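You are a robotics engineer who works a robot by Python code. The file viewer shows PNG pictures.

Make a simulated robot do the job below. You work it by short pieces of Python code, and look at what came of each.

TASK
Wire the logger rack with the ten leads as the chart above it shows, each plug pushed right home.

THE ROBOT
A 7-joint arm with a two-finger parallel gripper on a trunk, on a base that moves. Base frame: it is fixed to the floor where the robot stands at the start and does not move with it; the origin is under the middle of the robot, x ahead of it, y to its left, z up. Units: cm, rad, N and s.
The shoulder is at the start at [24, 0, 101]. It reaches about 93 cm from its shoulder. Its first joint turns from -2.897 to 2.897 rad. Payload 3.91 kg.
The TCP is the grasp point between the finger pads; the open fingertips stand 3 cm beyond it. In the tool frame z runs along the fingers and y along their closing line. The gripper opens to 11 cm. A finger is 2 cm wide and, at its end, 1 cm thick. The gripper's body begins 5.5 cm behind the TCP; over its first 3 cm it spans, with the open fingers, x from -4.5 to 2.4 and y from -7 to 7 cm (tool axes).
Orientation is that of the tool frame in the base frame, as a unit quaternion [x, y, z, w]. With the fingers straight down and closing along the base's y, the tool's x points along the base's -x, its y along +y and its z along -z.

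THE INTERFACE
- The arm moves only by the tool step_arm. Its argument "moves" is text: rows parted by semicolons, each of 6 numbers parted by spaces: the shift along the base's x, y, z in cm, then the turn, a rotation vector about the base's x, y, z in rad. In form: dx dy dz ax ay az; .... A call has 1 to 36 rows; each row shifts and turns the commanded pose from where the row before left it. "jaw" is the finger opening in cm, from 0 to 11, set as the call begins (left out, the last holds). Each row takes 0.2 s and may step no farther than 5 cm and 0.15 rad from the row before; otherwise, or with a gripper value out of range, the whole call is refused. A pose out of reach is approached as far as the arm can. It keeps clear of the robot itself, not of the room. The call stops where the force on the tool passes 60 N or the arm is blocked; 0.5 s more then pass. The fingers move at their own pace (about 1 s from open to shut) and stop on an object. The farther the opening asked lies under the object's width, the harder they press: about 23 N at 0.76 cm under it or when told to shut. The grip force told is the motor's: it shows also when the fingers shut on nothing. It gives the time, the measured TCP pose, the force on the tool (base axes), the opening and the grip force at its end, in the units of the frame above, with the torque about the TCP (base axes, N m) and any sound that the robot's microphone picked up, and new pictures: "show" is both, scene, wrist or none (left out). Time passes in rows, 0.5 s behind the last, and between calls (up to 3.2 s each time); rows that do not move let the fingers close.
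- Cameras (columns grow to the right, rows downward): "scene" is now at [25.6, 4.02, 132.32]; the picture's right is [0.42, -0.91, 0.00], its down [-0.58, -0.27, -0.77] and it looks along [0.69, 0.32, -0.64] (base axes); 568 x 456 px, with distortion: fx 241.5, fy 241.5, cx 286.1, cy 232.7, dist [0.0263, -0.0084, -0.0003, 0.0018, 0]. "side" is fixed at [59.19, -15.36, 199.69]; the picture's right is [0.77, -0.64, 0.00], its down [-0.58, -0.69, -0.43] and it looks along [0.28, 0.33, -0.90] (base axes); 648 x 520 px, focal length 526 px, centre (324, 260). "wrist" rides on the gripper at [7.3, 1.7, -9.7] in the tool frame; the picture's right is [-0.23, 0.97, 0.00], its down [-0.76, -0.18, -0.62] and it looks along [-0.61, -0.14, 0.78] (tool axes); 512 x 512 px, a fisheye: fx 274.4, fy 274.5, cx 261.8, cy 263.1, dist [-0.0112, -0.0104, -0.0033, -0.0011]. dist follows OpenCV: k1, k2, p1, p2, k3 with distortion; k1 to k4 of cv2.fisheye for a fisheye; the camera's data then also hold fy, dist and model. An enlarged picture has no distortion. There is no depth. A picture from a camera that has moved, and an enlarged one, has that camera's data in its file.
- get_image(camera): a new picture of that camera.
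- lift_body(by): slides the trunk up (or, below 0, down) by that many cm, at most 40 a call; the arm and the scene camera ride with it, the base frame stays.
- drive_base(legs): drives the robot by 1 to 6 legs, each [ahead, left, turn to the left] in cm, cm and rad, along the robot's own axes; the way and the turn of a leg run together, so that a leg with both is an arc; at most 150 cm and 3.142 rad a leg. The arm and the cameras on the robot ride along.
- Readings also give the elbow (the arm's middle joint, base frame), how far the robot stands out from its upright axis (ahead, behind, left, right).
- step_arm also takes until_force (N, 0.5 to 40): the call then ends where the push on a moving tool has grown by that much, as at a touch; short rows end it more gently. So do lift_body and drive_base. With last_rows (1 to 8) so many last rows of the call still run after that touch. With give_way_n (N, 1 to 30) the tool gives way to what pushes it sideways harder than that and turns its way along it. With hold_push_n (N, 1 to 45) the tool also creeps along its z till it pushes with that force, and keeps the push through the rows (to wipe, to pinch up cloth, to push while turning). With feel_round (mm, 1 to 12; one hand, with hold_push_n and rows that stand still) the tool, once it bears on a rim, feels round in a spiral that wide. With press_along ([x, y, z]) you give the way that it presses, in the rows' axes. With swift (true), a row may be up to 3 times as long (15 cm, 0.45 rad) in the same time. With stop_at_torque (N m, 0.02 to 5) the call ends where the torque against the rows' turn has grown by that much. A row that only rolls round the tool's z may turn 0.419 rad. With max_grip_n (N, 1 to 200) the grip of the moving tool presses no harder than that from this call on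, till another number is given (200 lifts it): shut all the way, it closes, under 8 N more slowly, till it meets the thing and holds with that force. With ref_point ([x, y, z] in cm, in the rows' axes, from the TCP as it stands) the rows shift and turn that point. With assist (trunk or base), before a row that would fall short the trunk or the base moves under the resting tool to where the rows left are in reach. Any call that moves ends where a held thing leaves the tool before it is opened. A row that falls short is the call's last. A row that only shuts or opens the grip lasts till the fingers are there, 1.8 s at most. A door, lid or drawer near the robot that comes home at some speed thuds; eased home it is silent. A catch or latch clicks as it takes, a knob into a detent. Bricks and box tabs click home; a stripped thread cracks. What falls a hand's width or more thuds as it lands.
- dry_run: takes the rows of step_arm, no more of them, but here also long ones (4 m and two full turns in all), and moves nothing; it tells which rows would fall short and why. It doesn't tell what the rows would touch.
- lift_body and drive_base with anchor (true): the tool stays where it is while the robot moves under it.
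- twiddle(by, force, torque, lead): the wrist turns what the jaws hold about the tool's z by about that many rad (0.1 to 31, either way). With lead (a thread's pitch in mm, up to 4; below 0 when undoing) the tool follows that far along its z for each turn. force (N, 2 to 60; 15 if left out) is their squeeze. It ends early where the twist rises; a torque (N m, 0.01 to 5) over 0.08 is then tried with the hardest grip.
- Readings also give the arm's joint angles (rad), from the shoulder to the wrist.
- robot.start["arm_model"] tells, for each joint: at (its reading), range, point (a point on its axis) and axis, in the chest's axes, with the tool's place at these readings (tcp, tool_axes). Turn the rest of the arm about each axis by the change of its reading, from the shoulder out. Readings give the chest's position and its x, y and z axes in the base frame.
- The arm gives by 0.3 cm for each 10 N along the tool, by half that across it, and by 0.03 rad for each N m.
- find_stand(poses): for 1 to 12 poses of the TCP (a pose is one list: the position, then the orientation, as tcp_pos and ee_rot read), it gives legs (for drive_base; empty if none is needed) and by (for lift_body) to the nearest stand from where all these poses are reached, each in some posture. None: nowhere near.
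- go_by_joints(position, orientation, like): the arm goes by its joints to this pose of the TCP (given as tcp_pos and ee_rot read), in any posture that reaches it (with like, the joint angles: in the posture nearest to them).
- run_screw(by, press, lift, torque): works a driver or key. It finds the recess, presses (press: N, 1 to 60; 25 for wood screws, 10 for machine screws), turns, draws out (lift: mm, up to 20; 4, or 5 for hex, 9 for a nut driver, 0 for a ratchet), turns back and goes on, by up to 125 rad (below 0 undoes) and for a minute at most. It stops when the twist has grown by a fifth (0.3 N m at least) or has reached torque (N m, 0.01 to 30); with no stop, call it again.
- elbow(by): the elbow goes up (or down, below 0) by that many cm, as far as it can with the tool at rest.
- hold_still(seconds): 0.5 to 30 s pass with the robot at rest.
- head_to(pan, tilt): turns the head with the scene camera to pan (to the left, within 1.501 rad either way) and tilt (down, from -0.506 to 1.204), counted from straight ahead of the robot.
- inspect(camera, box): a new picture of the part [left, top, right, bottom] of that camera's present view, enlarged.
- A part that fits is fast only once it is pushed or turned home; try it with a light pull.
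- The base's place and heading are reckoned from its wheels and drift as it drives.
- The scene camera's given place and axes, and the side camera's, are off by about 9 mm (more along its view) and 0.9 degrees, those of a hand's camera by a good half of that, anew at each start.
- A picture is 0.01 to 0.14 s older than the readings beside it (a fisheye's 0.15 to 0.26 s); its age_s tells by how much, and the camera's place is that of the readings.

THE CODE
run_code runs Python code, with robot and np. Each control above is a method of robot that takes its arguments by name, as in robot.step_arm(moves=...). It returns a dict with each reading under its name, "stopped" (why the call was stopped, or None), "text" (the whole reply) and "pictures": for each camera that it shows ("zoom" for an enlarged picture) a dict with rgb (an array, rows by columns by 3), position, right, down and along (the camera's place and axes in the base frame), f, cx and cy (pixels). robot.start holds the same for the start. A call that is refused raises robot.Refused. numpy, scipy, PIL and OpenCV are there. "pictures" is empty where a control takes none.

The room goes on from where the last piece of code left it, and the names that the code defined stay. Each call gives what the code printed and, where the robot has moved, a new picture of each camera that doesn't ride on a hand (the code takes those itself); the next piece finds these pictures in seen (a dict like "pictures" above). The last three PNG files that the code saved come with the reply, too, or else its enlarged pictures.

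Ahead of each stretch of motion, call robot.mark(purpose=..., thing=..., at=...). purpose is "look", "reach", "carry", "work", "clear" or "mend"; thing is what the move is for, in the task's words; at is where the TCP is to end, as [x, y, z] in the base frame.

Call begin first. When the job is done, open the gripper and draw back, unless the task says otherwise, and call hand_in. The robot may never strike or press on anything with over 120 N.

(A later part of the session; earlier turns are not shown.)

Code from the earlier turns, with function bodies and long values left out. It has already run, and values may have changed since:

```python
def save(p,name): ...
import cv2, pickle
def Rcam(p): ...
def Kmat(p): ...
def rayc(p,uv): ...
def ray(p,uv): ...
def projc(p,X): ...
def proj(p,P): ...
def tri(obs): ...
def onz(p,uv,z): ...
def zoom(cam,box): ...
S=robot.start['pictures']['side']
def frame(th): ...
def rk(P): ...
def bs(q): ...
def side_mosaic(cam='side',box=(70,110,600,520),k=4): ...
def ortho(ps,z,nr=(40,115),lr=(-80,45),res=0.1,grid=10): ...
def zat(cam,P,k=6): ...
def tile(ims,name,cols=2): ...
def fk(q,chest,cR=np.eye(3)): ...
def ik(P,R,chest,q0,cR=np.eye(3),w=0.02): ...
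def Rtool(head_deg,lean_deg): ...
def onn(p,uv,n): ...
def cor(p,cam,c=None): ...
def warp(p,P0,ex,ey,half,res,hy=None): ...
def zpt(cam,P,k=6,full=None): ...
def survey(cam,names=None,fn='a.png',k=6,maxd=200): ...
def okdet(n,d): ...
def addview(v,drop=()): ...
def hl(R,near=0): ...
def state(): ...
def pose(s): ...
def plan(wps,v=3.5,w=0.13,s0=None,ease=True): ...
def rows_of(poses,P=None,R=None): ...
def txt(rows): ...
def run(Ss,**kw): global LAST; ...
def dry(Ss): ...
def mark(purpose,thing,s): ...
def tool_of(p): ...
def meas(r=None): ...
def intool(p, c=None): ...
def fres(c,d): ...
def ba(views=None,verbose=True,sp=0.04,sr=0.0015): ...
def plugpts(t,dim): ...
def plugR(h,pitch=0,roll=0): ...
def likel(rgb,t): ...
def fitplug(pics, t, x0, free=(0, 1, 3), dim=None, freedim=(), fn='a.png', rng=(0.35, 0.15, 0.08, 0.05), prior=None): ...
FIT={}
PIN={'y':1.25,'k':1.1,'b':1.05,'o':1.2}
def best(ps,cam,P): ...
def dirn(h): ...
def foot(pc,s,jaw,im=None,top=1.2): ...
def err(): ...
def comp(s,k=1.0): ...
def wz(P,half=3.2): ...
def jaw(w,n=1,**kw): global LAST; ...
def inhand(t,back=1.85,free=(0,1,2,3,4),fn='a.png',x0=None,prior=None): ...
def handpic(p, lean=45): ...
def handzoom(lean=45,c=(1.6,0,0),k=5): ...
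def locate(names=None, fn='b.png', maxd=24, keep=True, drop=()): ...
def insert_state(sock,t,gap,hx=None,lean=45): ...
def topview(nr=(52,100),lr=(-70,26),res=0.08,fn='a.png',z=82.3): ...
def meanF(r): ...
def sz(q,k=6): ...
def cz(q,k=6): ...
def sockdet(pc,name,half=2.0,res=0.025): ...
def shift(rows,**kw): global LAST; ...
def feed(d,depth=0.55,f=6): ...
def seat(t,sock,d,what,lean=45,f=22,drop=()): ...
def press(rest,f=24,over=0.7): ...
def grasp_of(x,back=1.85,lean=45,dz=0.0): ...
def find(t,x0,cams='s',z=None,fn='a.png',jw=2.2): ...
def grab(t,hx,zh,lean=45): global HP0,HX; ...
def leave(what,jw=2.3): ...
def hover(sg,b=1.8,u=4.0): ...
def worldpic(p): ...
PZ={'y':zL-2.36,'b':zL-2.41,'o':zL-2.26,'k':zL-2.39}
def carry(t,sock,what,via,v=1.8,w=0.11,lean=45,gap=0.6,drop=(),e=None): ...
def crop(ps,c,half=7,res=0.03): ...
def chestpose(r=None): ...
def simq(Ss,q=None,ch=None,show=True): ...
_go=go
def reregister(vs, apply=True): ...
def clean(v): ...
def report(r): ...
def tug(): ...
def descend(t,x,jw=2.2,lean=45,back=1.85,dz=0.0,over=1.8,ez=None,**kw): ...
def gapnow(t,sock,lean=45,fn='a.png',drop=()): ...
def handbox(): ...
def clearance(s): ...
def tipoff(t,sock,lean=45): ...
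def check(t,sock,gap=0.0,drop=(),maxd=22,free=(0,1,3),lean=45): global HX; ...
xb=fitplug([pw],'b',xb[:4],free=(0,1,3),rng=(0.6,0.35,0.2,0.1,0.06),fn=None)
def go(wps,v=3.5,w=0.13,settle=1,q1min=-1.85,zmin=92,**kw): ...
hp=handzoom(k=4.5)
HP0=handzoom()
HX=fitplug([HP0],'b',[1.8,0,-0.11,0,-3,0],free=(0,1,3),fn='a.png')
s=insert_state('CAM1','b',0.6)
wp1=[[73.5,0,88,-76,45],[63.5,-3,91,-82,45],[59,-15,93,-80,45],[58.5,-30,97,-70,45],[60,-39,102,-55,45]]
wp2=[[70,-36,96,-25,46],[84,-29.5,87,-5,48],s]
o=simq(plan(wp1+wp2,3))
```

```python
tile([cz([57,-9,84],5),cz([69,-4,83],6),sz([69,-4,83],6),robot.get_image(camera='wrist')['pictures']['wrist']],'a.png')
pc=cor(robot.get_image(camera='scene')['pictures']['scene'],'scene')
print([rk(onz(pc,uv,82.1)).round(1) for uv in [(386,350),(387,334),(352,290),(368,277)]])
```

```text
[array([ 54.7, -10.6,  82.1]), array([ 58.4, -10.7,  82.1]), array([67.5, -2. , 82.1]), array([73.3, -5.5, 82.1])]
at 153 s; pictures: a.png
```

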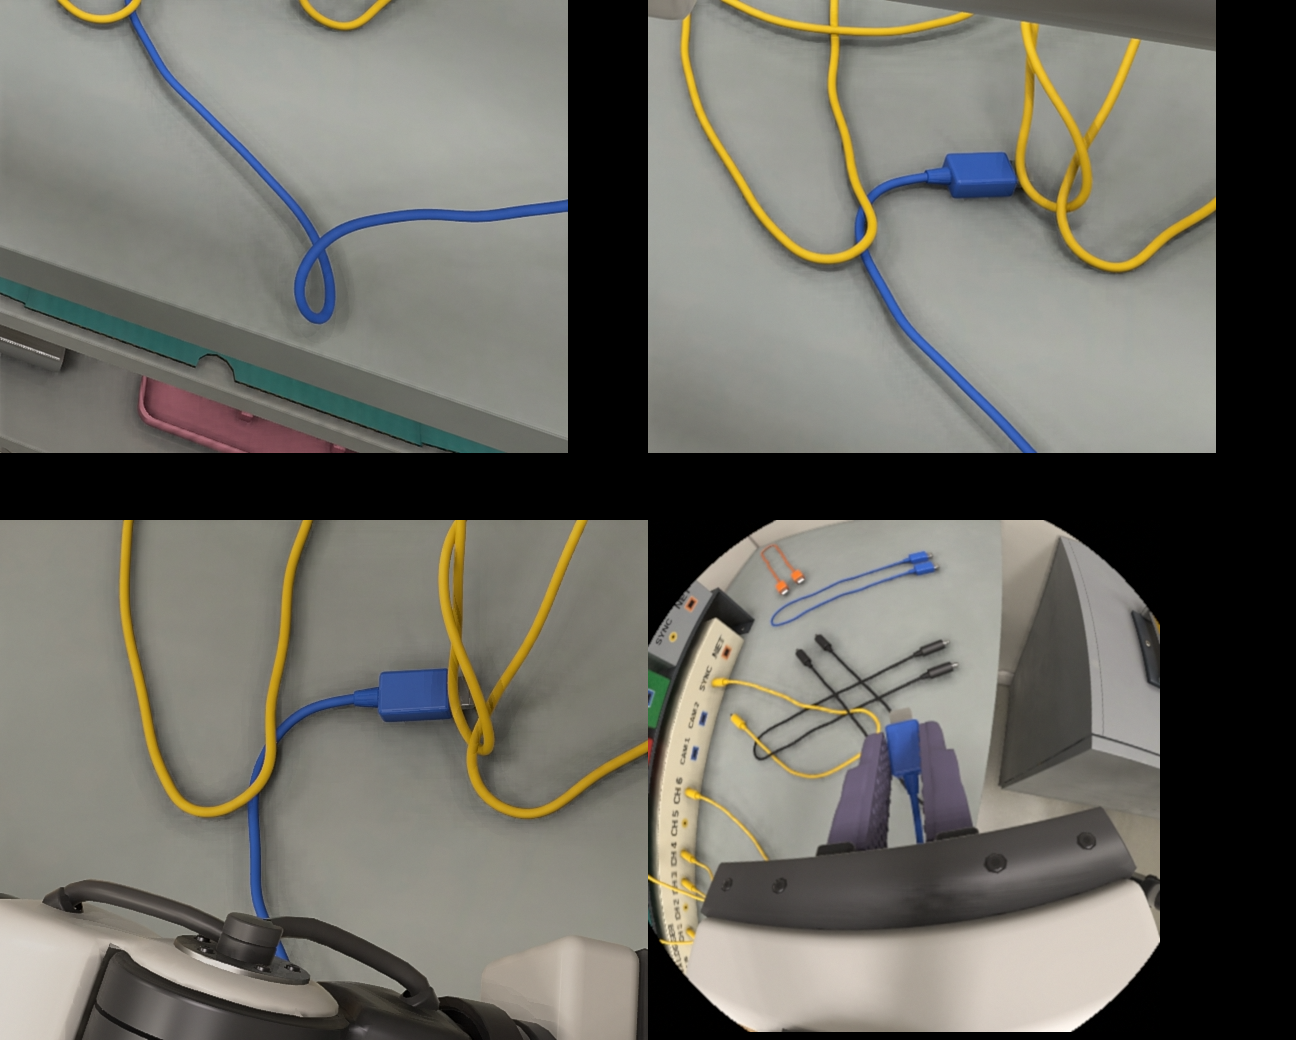

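```python
wpA=[[60,-24,111,-72,52],[62.5,-14,126,-76,64],[63,-10,134,-78,70]]
wpB=[[63,-7,139,-80,72],[63,2,138.5,-84,72],[63,1,133,-84,69],[64,-12,117,-76,58],[71,-24,100,-45,50],[84,-28,88,-8,48],s]
o=simq(plan(wpA+wpB,3)); print(o[::5,[0,1,3,5,7,8,9]].round(2).tolist()); r=dry(plan(wpA+wpB,3))
```

```text
sim end q [-0.38  1.55  1.58  1.53  2.4   1.33 -1.35] elbow [ 59.   5. 101.] | min q1 -1.04 max q4 2.34 min elbow z 101 max|q5| 2.40 max|q6| 1.73 max|q7| 1.36 max err 0.01
[[-0.89, 1.7, 2.34, 1.01, 51.0, 20.9, 107.42], [-0.99, 1.68, 2.17, 1.16, 47.99, 23.95, 107.85], [-1.02, 1.65, 1.89, 1.32, 46.89, 25.03, 107.4], [-0.96, 1.79, 1.48, 1.47, 47.15, 23.12, 112.65], [-1.01, 1.73, 1.32, 1.72, 46.01, 24.94, 110.48], [-1.04, 1.54, 1.76, 1.55, 46.27, 26.1, 103.37], [-1.04, 1.5, 2.08, 1.31, 46.92, 25.62, 101.36], [-0.92, 1.61, 2.21, 1.15, 50.46, 22.07, 104.42], [-0.59, 1.62, 1.96, 1.34, 56.98, 12.01, 103.51], [-0.38, 1.55, 1.53, 1.33, 59.24, 4.78, 101.0]]
every row is in reach
at 153 s; pictures: scene, side
```

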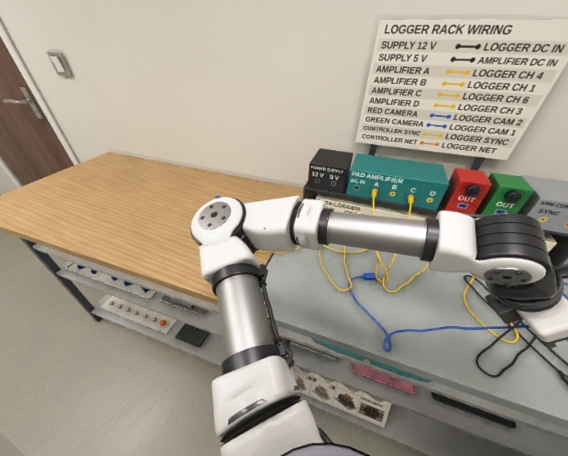

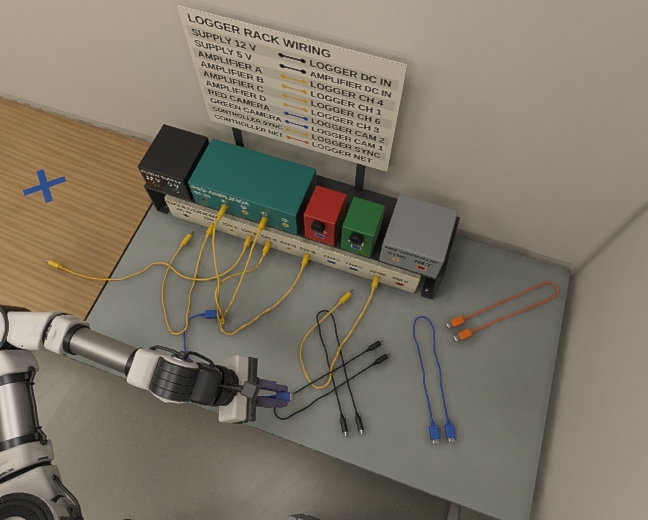

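```python
go(wpA,v=2.4,settle=1)
tile([cz([65,-8,95],2.2),sz([66,-8,88],3)],'a.png')
```

```text
t 157.4 G [ 63.27  -9.86 134.05] h -77.6 lean 69.9 err [0.25 0.13 0.05] F [ 0.8  0.5 -0.8] M [ 0.   -0.04  0.03] w 1.71 elb [ 47.  24. 111.] q [-0.98  1.74  0.49  1.6   0.87  1.42  0.16]
at 160 s; pictures: scene, side, a.png
```

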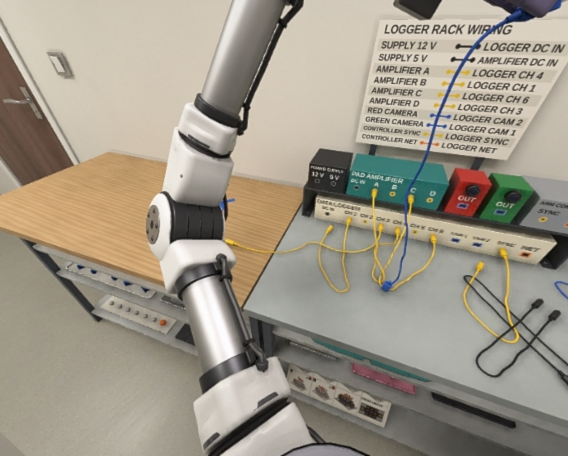

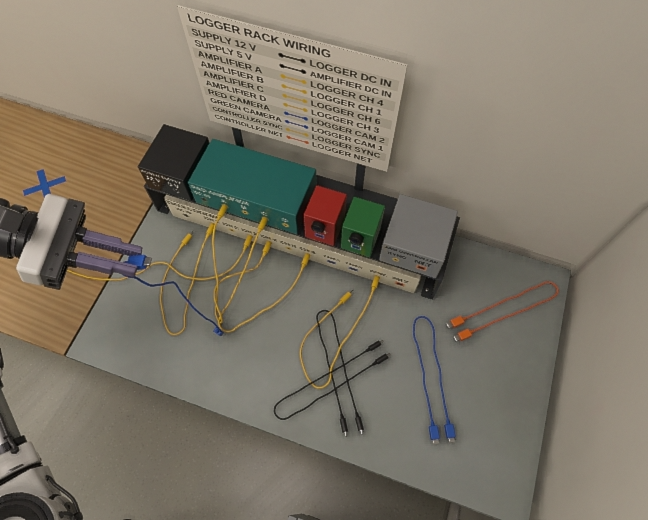

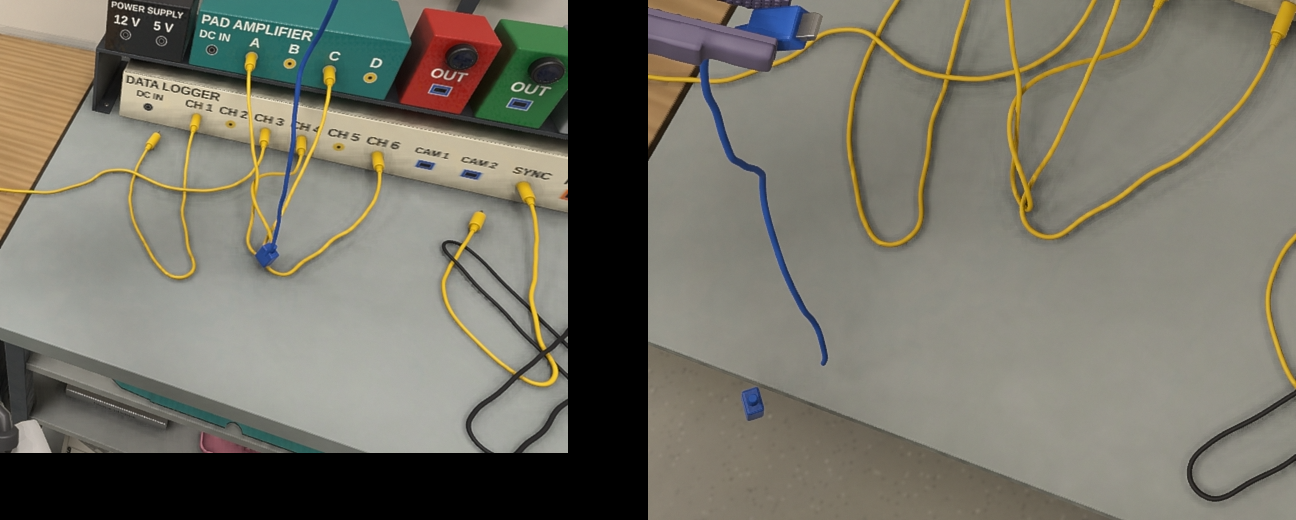

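```python
LAST=robot.hold_still(seconds=12); report(LAST)
def blueblob(pc,lo=None):
    m,_=likel(pc['rgb'],'b'); m=cv2.morphologyEx((m>.5).astype(np.uint8),cv2.MORPH_OPEN,np.ones((9,9))); n,lab,st,ce=cv2.connectedComponentsWithStats(m)
    return [(ce[i].round(0),st[i,4]) for i in range(1,n) if st[i,4]>80]
ims=[]
for k in range(3):
    a=cor(zoom('side',[130,270,310,414]),'side'); b=cor(zoom('scene',[290,220,470,364]),'scene'); ims+=[a,b]; print(blueblob(a),blueblob(b))
tile(ims[:4],'a.png')
```

```text
t 175.8 G [ 63.28  -9.87 134.04] h -77.6 lean 69.9 err [0.26 0.13 0.04] F [ 0.4 -0.6 -0.6] M [-0.04 -0.02  0.  ] w 1.71 elb [ 47.  24. 111.] q [-0.98  1.74  0.49  1.6   0.87  1.42  0.16] 
[(array([ 84., 259.]), np.int32(537))] [(array([ 69., 244.]), np.int32(790)), (array([275., 449.]), np.int32(167))]
[(array([391., 370.]), np.int32(761))] [(array([201., 240.]), np.int32(849)), (array([276., 449.]), np.int32(145))]
[(array([ 19., 203.]), np.int32(517))] [(array([407., 391.]), np.int32(1253)), (array([275., 449.]), np.int32(162))]
at 179 s; pictures: scene, side, a.png
```

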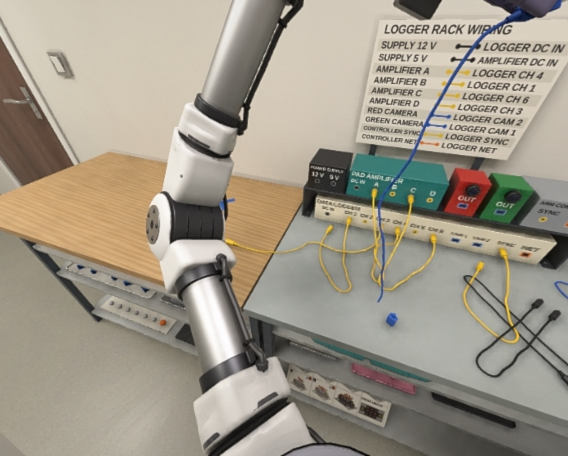

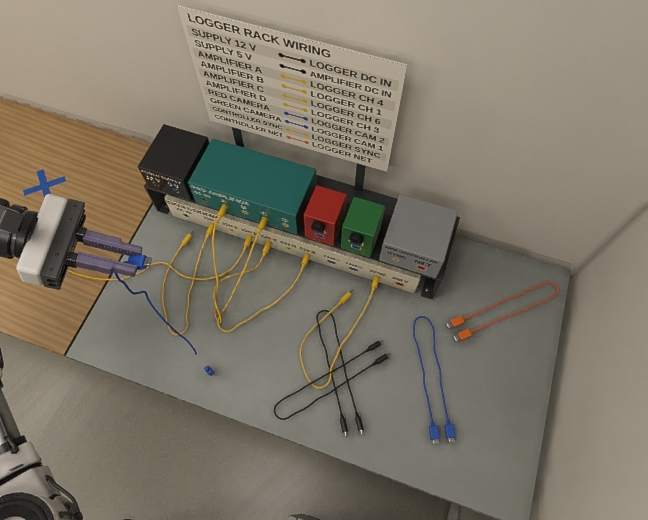

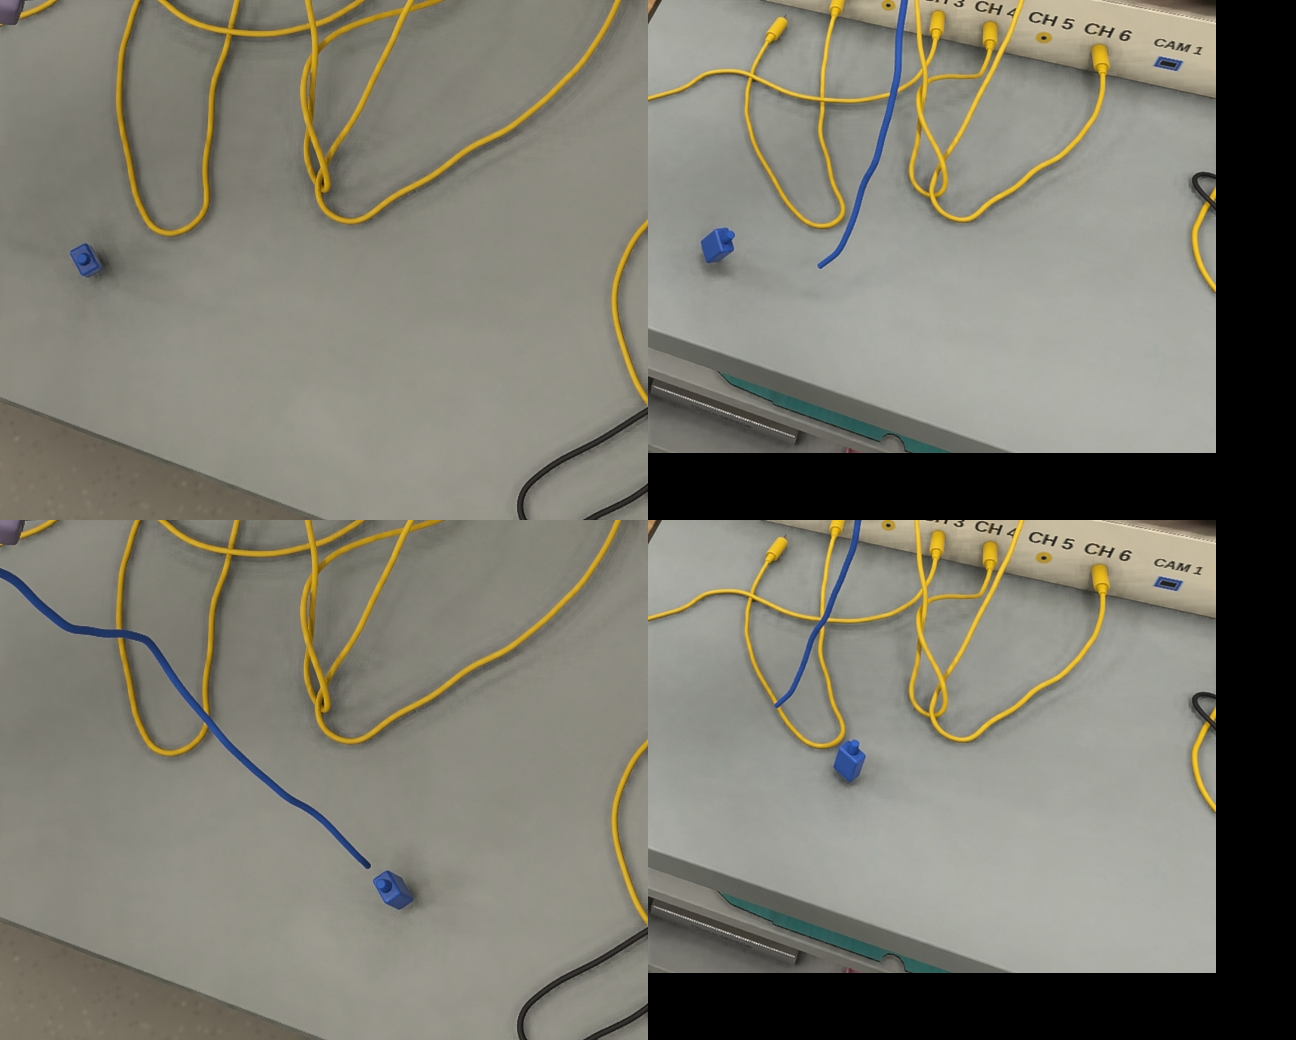

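```python
go([[62.5,-5,133.3,-80,70],[62.5,0,131.8,-83,70],[62.5,0.5,130.0,-84,70]],v=0.6,settle=2)
a=cor(zoom('side',[90,260,270,404]),'side'); b=cor(zoom('scene',[250,210,430,354]),'scene'); tile([a,b],'a.png'); print(blueblob(a),blueblob(b))
```

```text
t 186.6 G [ 62.72   0.62 130.19] h -83.6 lean 69.8 err [0.21 0.11 0.19] F [ 0.4  0.  -0.6] M [ 0.   -0.01  0.  ] w 1.71 elb [ 46.  26. 106.] q [-1.06  1.6   0.43  1.51  0.77  1.65  0.34] 
[(array([332., 329.]), np.int32(1328))] [(array([341., 292.]), np.int32(467)), (array([312., 449.]), np.int32(139))]
at 187 s; pictures: scene, side, a.png
```

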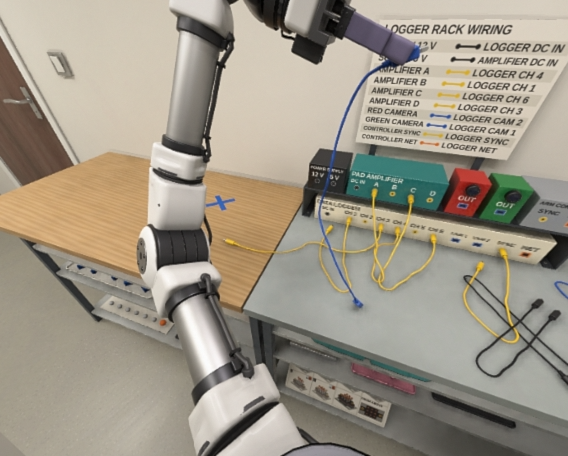

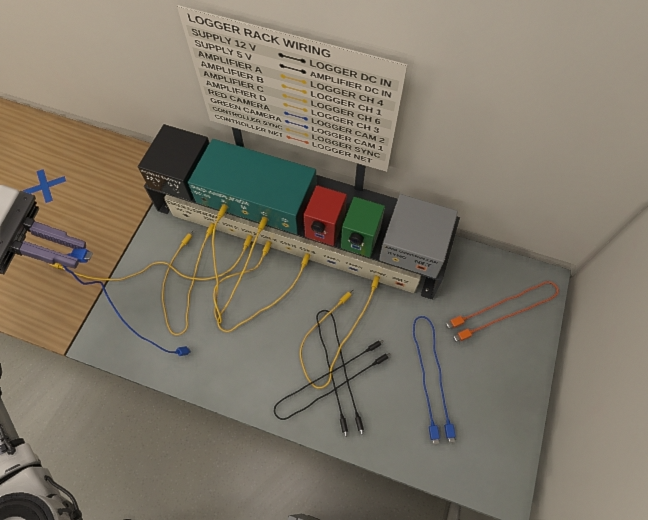

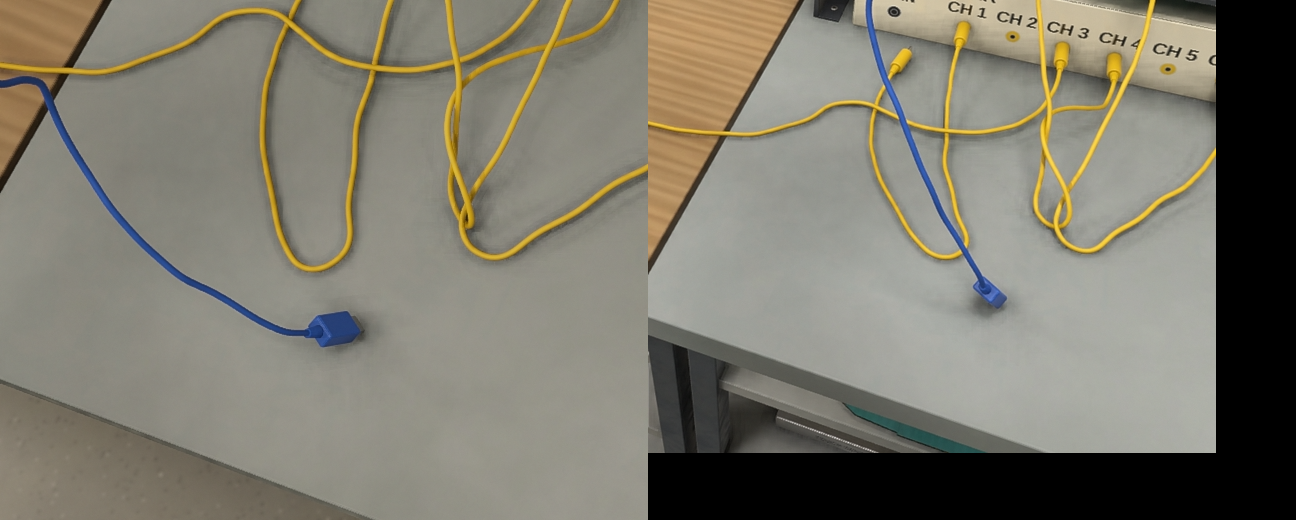

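```python
P,_=tri([(a,(336,329)),(b,(343,293))]); print(rk(P),_)
pa=sz(rk(P),12); pb=cz(rk(P),10); res_=[]
import io,contextlib
for h in(-75,-45):
  for pt in(-35,-55):
    for ro in(-50,0,50):
        x0=np.r_[rk(P+1.37*plugR(h,pt)[:,0]),h,pt,ro]; f=io.StringIO()
        with contextlib.redirect_stdout(f): x=fitplug([pa,pb],'b',x0,free=(0,1,2,3,4,5),rng=(0.6,0.4,0.25,0.15,0.1),fn=None)
        res_.append((float(f.getvalue().split()[-1]),f.getvalue().strip(),FIT['ims']))
res_.sort(key=lambda r:r[0])
for r in res_[:5]: print(r[1])
tile(res_[0][2],'a.png')
```

```text
[63.085 -3.76  83.544] [0.1, 0.1]
plug [63.78 -4.34 82.87] h -40.1 pitch -48.2 roll 45.5 dim [1.76 2.75 1.2 ] n [65, 23] med 0.004
plug [63.75 -4.03 82.41] h -34.4 pitch -55.4 roll -0.4 dim [1.76 2.75 1.2 ] n [101, 63] med 0.006
plug [63.75 -4.03 82.41] h -34.4 pitch -55.4 roll -0.4 dim [1.76 2.75 1.2 ] n [101, 63] med 0.006
plug [63.75 -4.03 82.41] h -34.4 pitch -55.4 roll -0.4 dim [1.76 2.75 1.2 ] n [101, 63] med 0.006
plug [63.75 -4.03 82.41] h -34.4 pitch -55.4 roll -0.4 dim [1.76 2.75 1.2 ] n [101, 63] med 0.006
at 187 s; pictures: a.png
```

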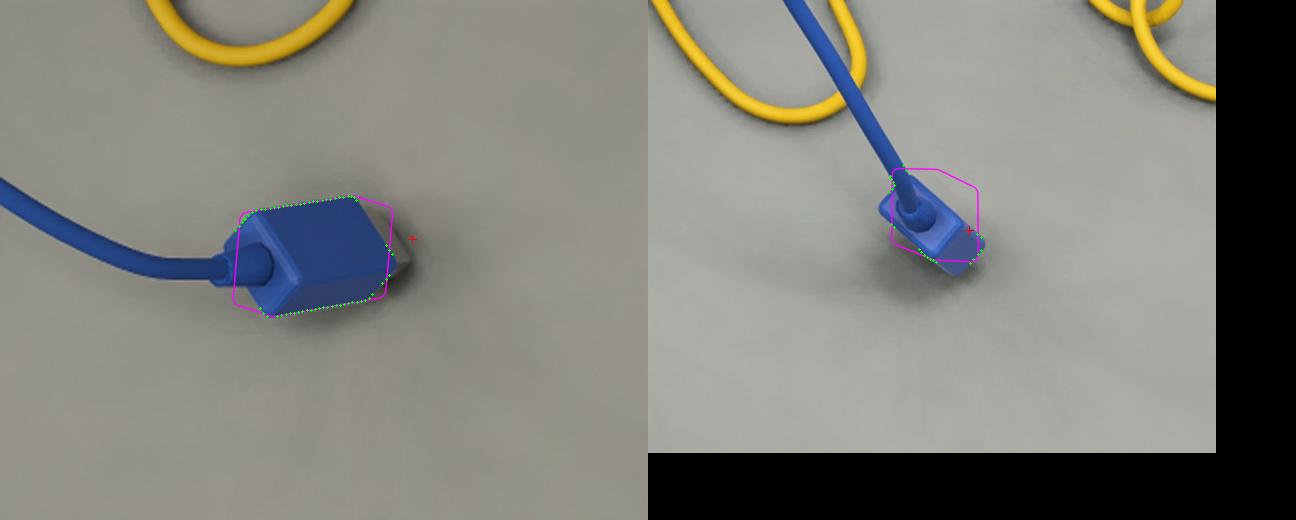

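```python
s=insert_state('CAM1','b',0.7)
go([[60.5,2,123,-82,65],[56.5,-8,117,-78,60],[58,-23,108,-62,53]],v=2.4,settle=1)
tile([cz([62,-8,84],3),sz([62,-8,84],3.5)],'a.png')
```

```text
t 190.6 G [ 58.14 -22.97 108.1 ] h -61.9 lean 53.2 err [0.13 0.03 0.1 ] F [-1.  -0.3 -0.5] M [ 0.01  0.02 -0.01] w 1.71 elb [ 47.  25. 106.] q [-1.03  1.62  0.87  2.38  1.43  1.17 -0.5 ]
at 191 s; pictures: scene, side, a.png
```

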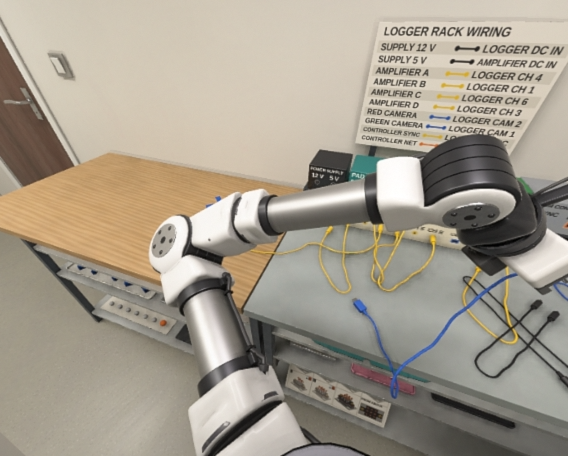

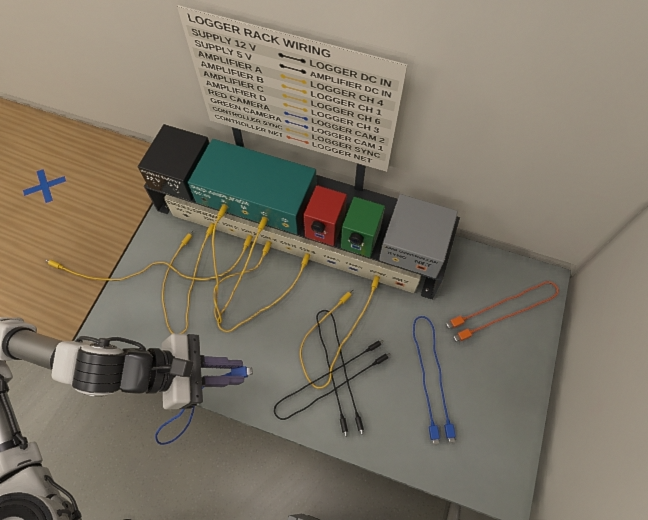

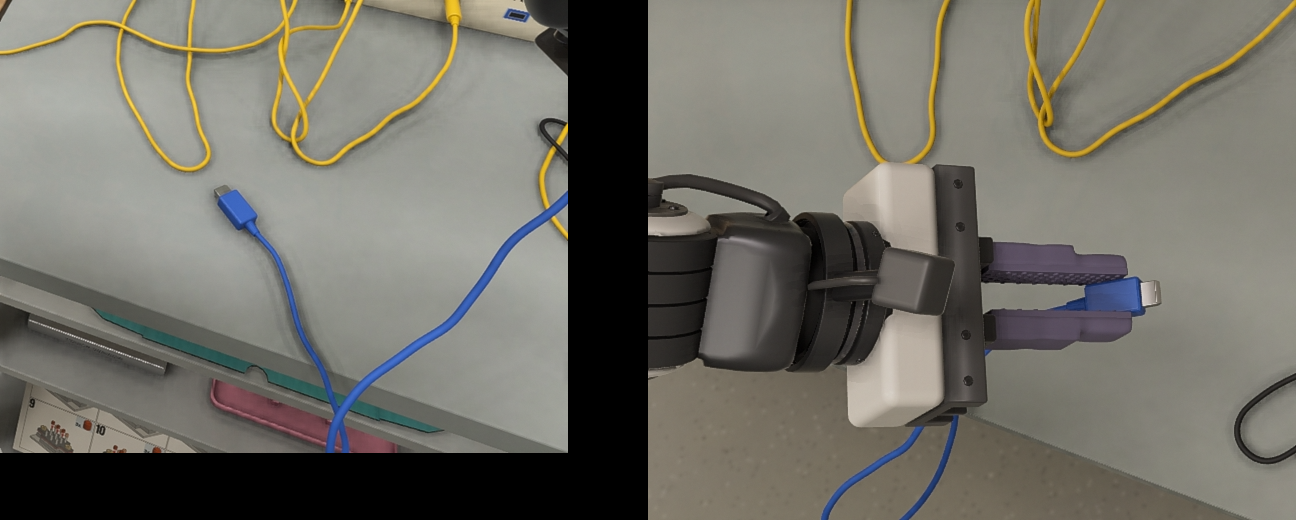

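```python
d=carry('b','CAM1','blue lead to LOGGER CAM 1',lambda a,b:[[72,-27,100,-32,50],[84.5,-28.3,88,-6,48]],v=2.8,gap=0.7,e=[0.22,0.2,0.05])
x=fitplug([handzoom()],'b',HX[:6],free=(0,1,2,3,4),fn=None)
```

```text
t 194.6 G [ 90.74 -28.09  84.89] h 0.4 lean 48.1 err [0.11 0.26 0.06] F [-1.4  0.2  0.5] M [-0.01  0.04 -0.02] w 1.71 elb [ 59.   5. 103.] q [-0.38  1.62  1.65  1.54  2.35  1.29 -1.42] 
plug [ 1.8   0.   -0.11] h -0.5 pitch -3.0 roll 0.0 dim [1.76 2.75 1.2 ] n [49] med 0.004
located [ 90.8  -28.17  84.82   0.36  48.03] shift [ 0.07 -0.09 -0.07] {'CH5': 0.002, 'CAM1': 0.003, 'CAM2': 0.002}
tip to go [0.75 0.01 0.06] axis yaw 0.3 pitch 0.0
plug [ 1.82  0.01 -0.18] h -0.6 pitch -3.5 roll 0.0 dim [1.76 2.75 1.2 ] n [44] med 0.003
at 195 s; pictures: scene, side, a.png, b.png
```

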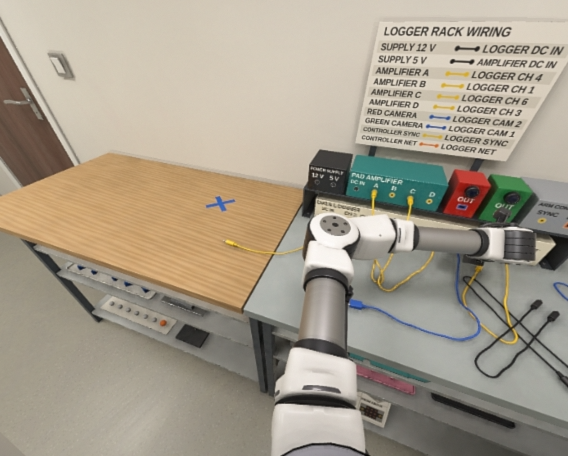

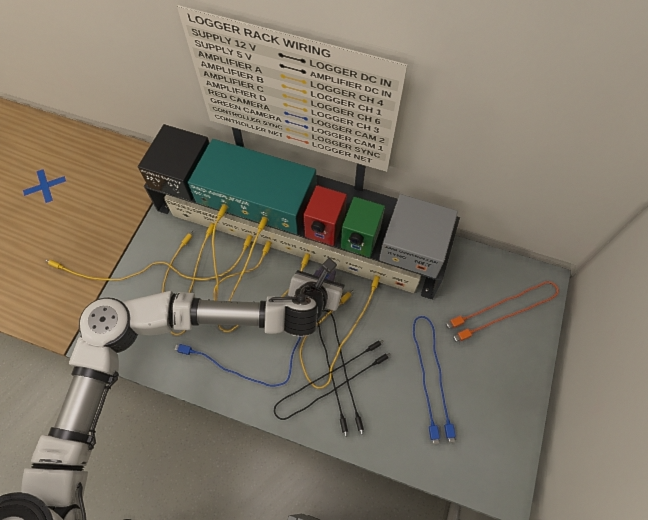

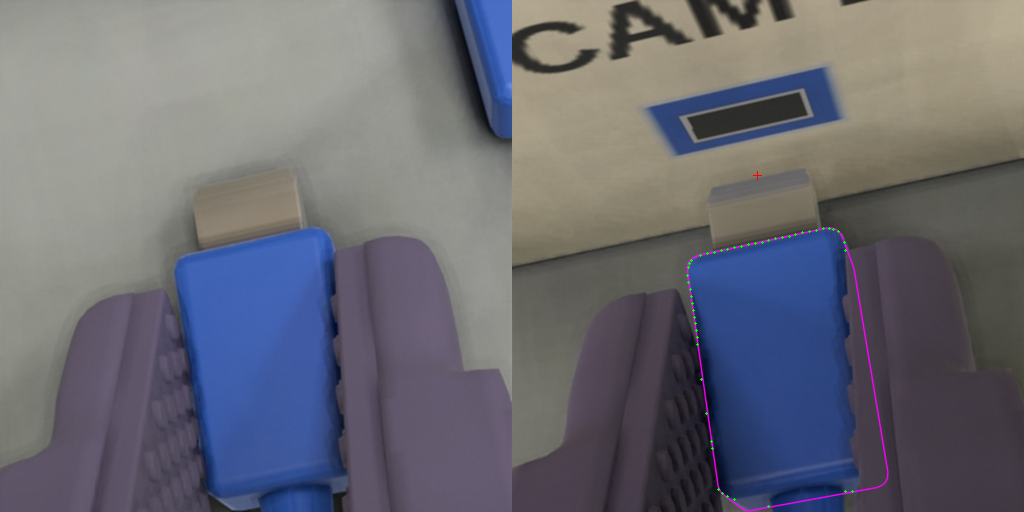

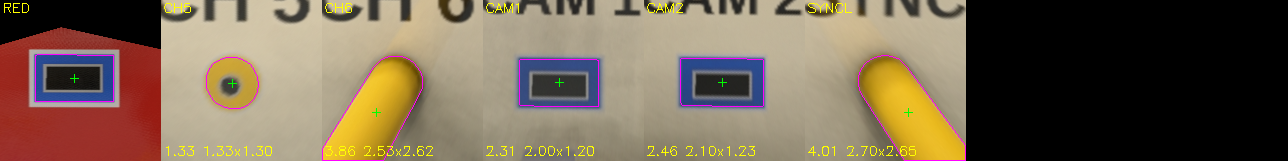

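```python
def seat(t,sock,d,what,lean=45,f=24,drop=(),over=0.7):
    mark('work',what,insert_state(sock,t,-PIN[t],lean=lean)); dep=max(0.4,PIN[t]-0.85)
    r=feed(d,dep)
    if r['stopped']: print('EARLY TOUCH'); gapnow(t,sock,lean,drop=drop); return False
    r=press(PIN[t]-dep,f,over); snap='heard' in r['text']
    if not snap: print('NO SNAP'); gapnow(t,sock,lean,drop=drop); return False
    tug(); g=gapnow(t,sock,lean,drop=drop); return abs(g)<0.22 and meanF(LAST)[0]>1
ok=seat('b','CAM1',d,'blue plug into LOGGER CAM 1'); print(ok)
ps1=topview(lr=(-50,42),fn='b.png')
```

```text
t 196.3 G [ 91.78 -28.16  85.02] h 0.4 lean 47.8 err [0.01 0.18 0.14] F [-3.9  0.5  0.3] M [0.02 0.07 0.03] w 1.71 elb [ 60.   4. 103.] q [-0.36  1.62  1.65  1.5   2.34  1.27 -1.39] 
t 197.6 G [ 92.53 -28.29  84.84] h 0.4 lean 47.0 err [-0.51  0.05 -0.02] F [-19.9   4.2  -0.1] M [0.1  0.37 0.04] w 1.71 elb [ 60.   4. 103.] q [-0.35  1.61  1.64  1.46  2.32  1.26 -1.36] 
  > heard: snap
t 198.9 G [ 92.47 -28.23  84.97] h 0.3 lean 47.8 err [0.26 0.12 0.09] F [-0.2 -0.2 -0.8] M [ 0.    0.02 -0.05] w 1.71 elb [ 60.   4. 103.] q [-0.36  1.61  1.65  1.47  2.34  1.26 -1.37] 
pull [-0.895 -0.267 -0.32 ]
plug [ 1.89  0.01 -0.11] h -0.6 pitch -3.0 roll 0.0 dim [1.76 2.75 1.2 ] n [39] med 0.001
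located [ 92.52 -28.19  84.87   0.25  47.83] shift [ 0.05  0.04 -0.11] {'CH5': 0.003, 'CAM2': 0.003}
gap -0.06 plug off socket l,z: -0.01 -0.01
False
at 199 s; pictures: scene, side, a.png, b.png
```

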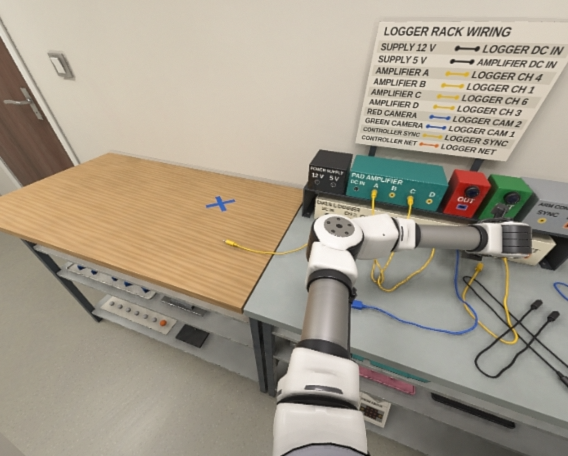

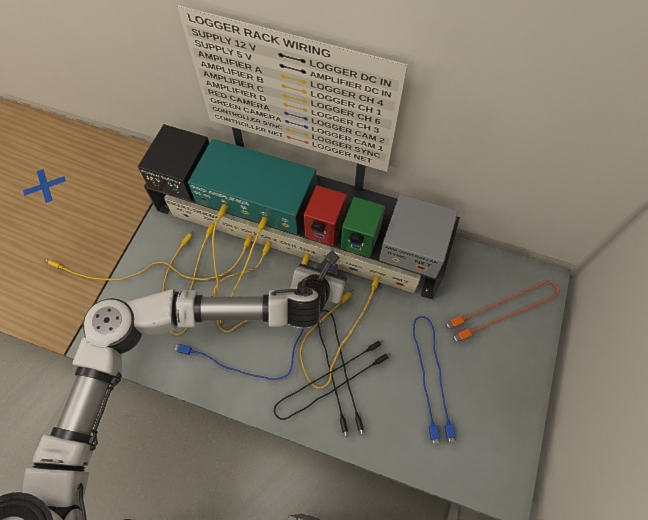

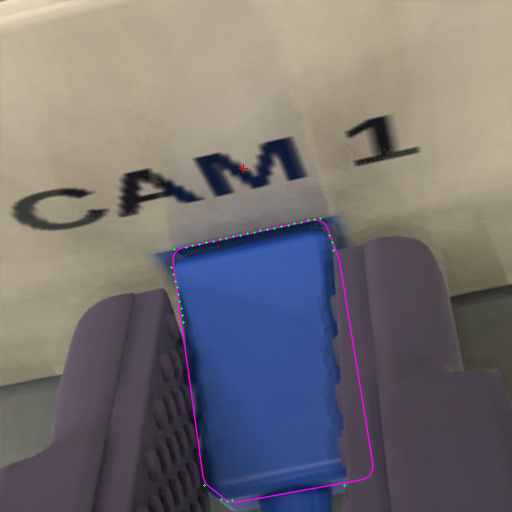

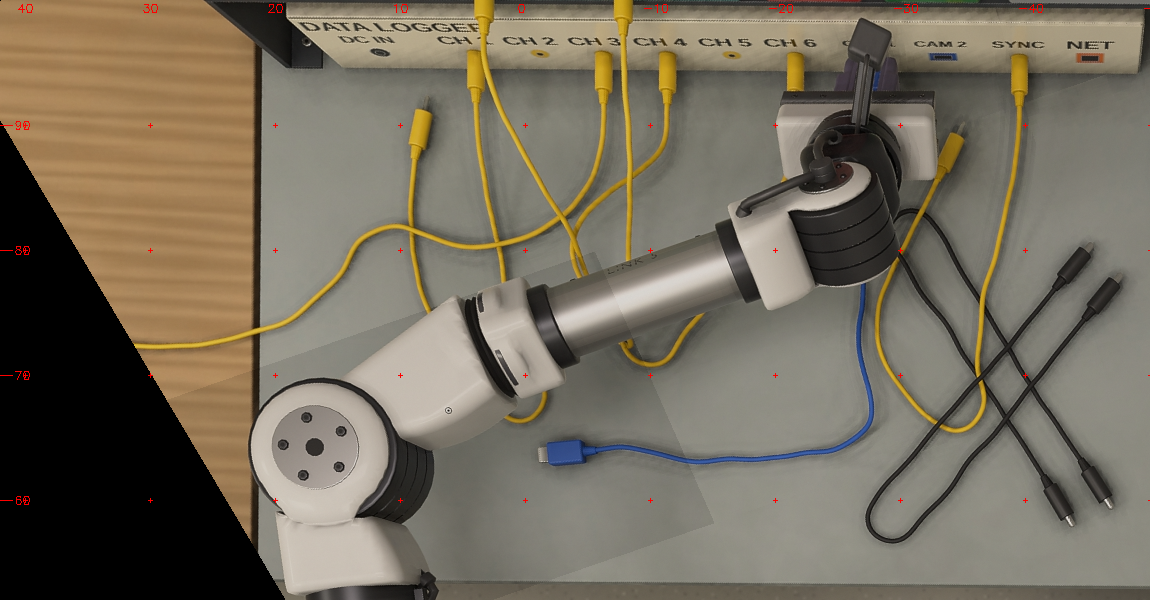

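```python
tug(); g=gapnow('b','CAM1',fn=None)
q=rk(onz(cor(S,'side'),(51,263),82.5)); print(q)
x1b=find('y',[q[0],q[1]+1.4,PZ['y']-0.05,80],'sc',fn='b.png')
sg=grasp_of(x1b); s0=state(); w=s0+[-2.2,0,2.6,0,0]
wp=[w,[78,-26,97,8,47],[72,-8,103,35,45],[71,18,98,65,45],hover(sg)]
o=simq(plan(wp,4)); print(o[::4,[0,1,3,4,5,6,7,8,9]].round(1).tolist())
```

```text
t 200.0 G [ 92.42 -28.21  84.83] h 0.2 lean 48.1 err [ 0.36  0.15 -0.05] F [ 3.2 -2.1 -0.1] M [ 0.   -0.04 -0.08] w 1.71 elb [ 59.   4. 103.] q [-0.36  1.61  1.65  1.48  2.34  1.26 -1.38] 
pull [ 3.537 -1.705 -0.38 ]
plug [ 1.9   0.01 -0.11] h -0.4 pitch -3.0 roll 0.0 dim [1.76 2.75 1.2 ] n [39] med 0.002
located [ 92.51 -28.18  84.87   0.14  48.11] shift [0.1  0.03 0.04] {'CH5': 0.002, 'CAM2': 0.001}
gap -0.06 plug off socket l,z: -0.01 -0.00
[72.752 36.764 82.5  ]
plug [72.9  37.89 82.48] h 84.8 pitch 0.0 roll 0.0 dim [1.32 2.8  1.32] n [46, 33] med 0.091
sim end q [-1.38  1.65  1.6   1.75  2.24  1.8  -1.87] elbow [ 37.  31. 105.] | min q1 -1.39 max q4 2.13 min elbow z 104 max|q5| 2.33 max|q6| 2.00 max|q7| 1.88 max err 0.00
[[-0.4, 1.6, 1.5, 2.3, 1.3, -1.4, 59.4, 4.6, 104.1], [-0.5, 1.8, 1.9, 2.1, 1.7, -1.6, 57.8, 7.5, 110.3], [-0.7, 1.9, 2.1, 1.9, 2.0, -1.8, 53.8, 14.7, 113.5], [-1.0, 1.9, 2.1, 1.9, 2.0, -1.9, 46.3, 23.8, 113.5], [-1.3, 1.8, 2.1, 2.0, 1.9, -1.8, 39.1, 29.5, 110.6], [-1.4, 1.7, 1.8, 2.2, 1.8, -1.9, 37.1, 31.3, 106.0]]
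at 200 s; pictures: scene, side, b.png
```

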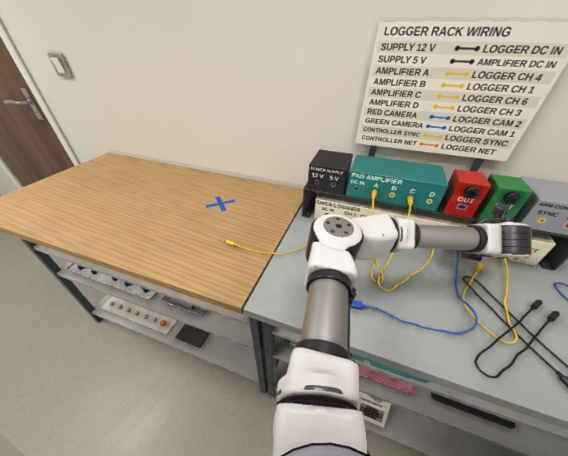

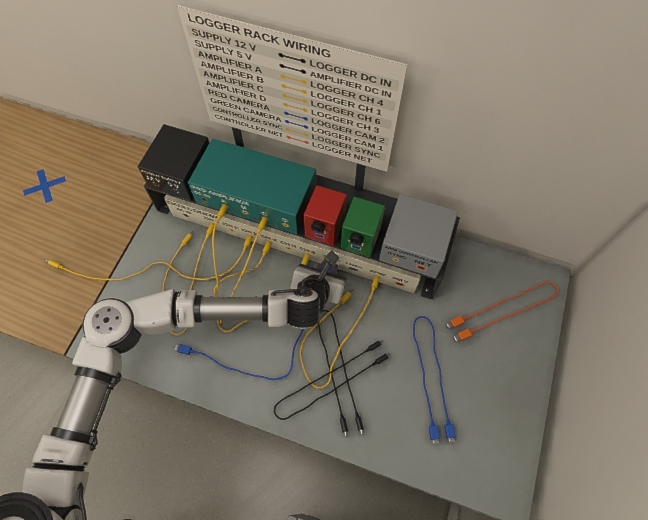

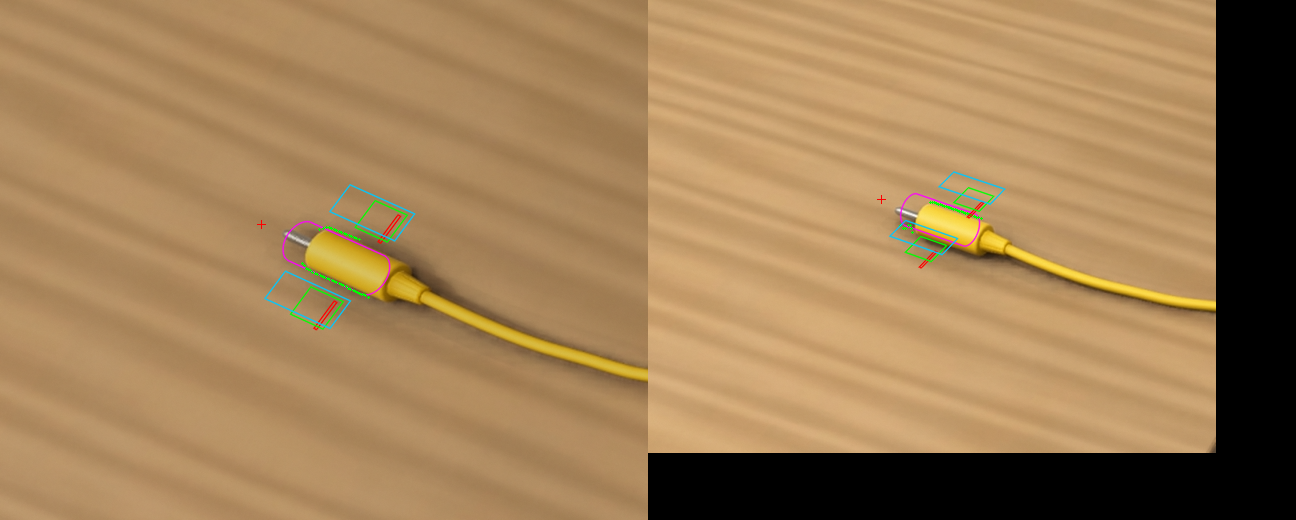

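```python
_lik=likel; YOFF=[0.0]
def likel(rgb,t):
    m,fg=_lik(rgb,t)
    if t=='y' and YOFF[0]:
        f=cv2.GaussianBlur(rgb.astype(np.float32),(0,0),0.8); m=np.clip((((f[...,0]+f[...,1])/2-f[...,2])/(f.sum(-1)+20)-YOFF[0])/0.22,0,1)
    return m,fg
YOFF[0]=0.135
x1b=fitplug([sz([72.7,36,82.5],8),cz([72.7,36,82.5],8)],'y',[72.8,37.2,82.5,85],free=(0,1,2,3),rng=(0.6,0.35,0.2,0.1,0.06),fn='b.png')
if abs(g)<0.15:
    sg=grasp_of(x1b); w=leave('blue plug in LOGGER CAM 1',2.7); mark('reach','free plug of the CH 3 lead',sg)
    go([w,[78,-26,97,0,48],[72,-8,103,12,48],[71.5,19,98,52,45],hover(sg)],v=4,settle=2)
    x1b=find('y',x1b[:4],'w',fn='a.png')
    x=fitplug([wz(bs([72.7,36,82.5]),4),sz([72.7,36,82.5],8)],'y',x1b[:4],free=(0,1,2,3),fn=None)
```

```text
plug [72.99 37.42 81.99] h 85.3 pitch 0.0 roll 0.0 dim [1.32 2.8  1.32] n [91, 87] med 0.009
t 200.8 G [ 92.33 -28.2   84.86] h 0.3 lean 48.2 err [ 0.27  0.15 -0.04] F [ 0.4  0.5 -0.2] M [ 0.02 -0.    0.  ] w 2.71 elb [ 60.   4. 103.] q [-0.36  1.61  1.65  1.48  2.34  1.26 -1.38] 
t 206.0 G [72.87 33.86 86.81] h 85.7 lean 45.1 err [0.19 0.07 0.15] F [0.4 0.7 0.6] M [-0.01 -0.03  0.01] w 2.71 elb [ 38.  31. 107.] q [-1.35  1.76  1.67  1.73  2.13  1.74 -1.93] 
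plug [72.39 37.31 81.99] h 86.6 pitch 0.0 roll 0.0 dim [1.32 2.8  1.32] n [82] med 0.016
plug [72.52 36.98 82.86] h 85.1 pitch 0.0 roll 0.0 dim [1.32 2.8  1.32] n [90, 0] med 0.002
at 206 s; pictures: scene, side, b.png, a.png
```

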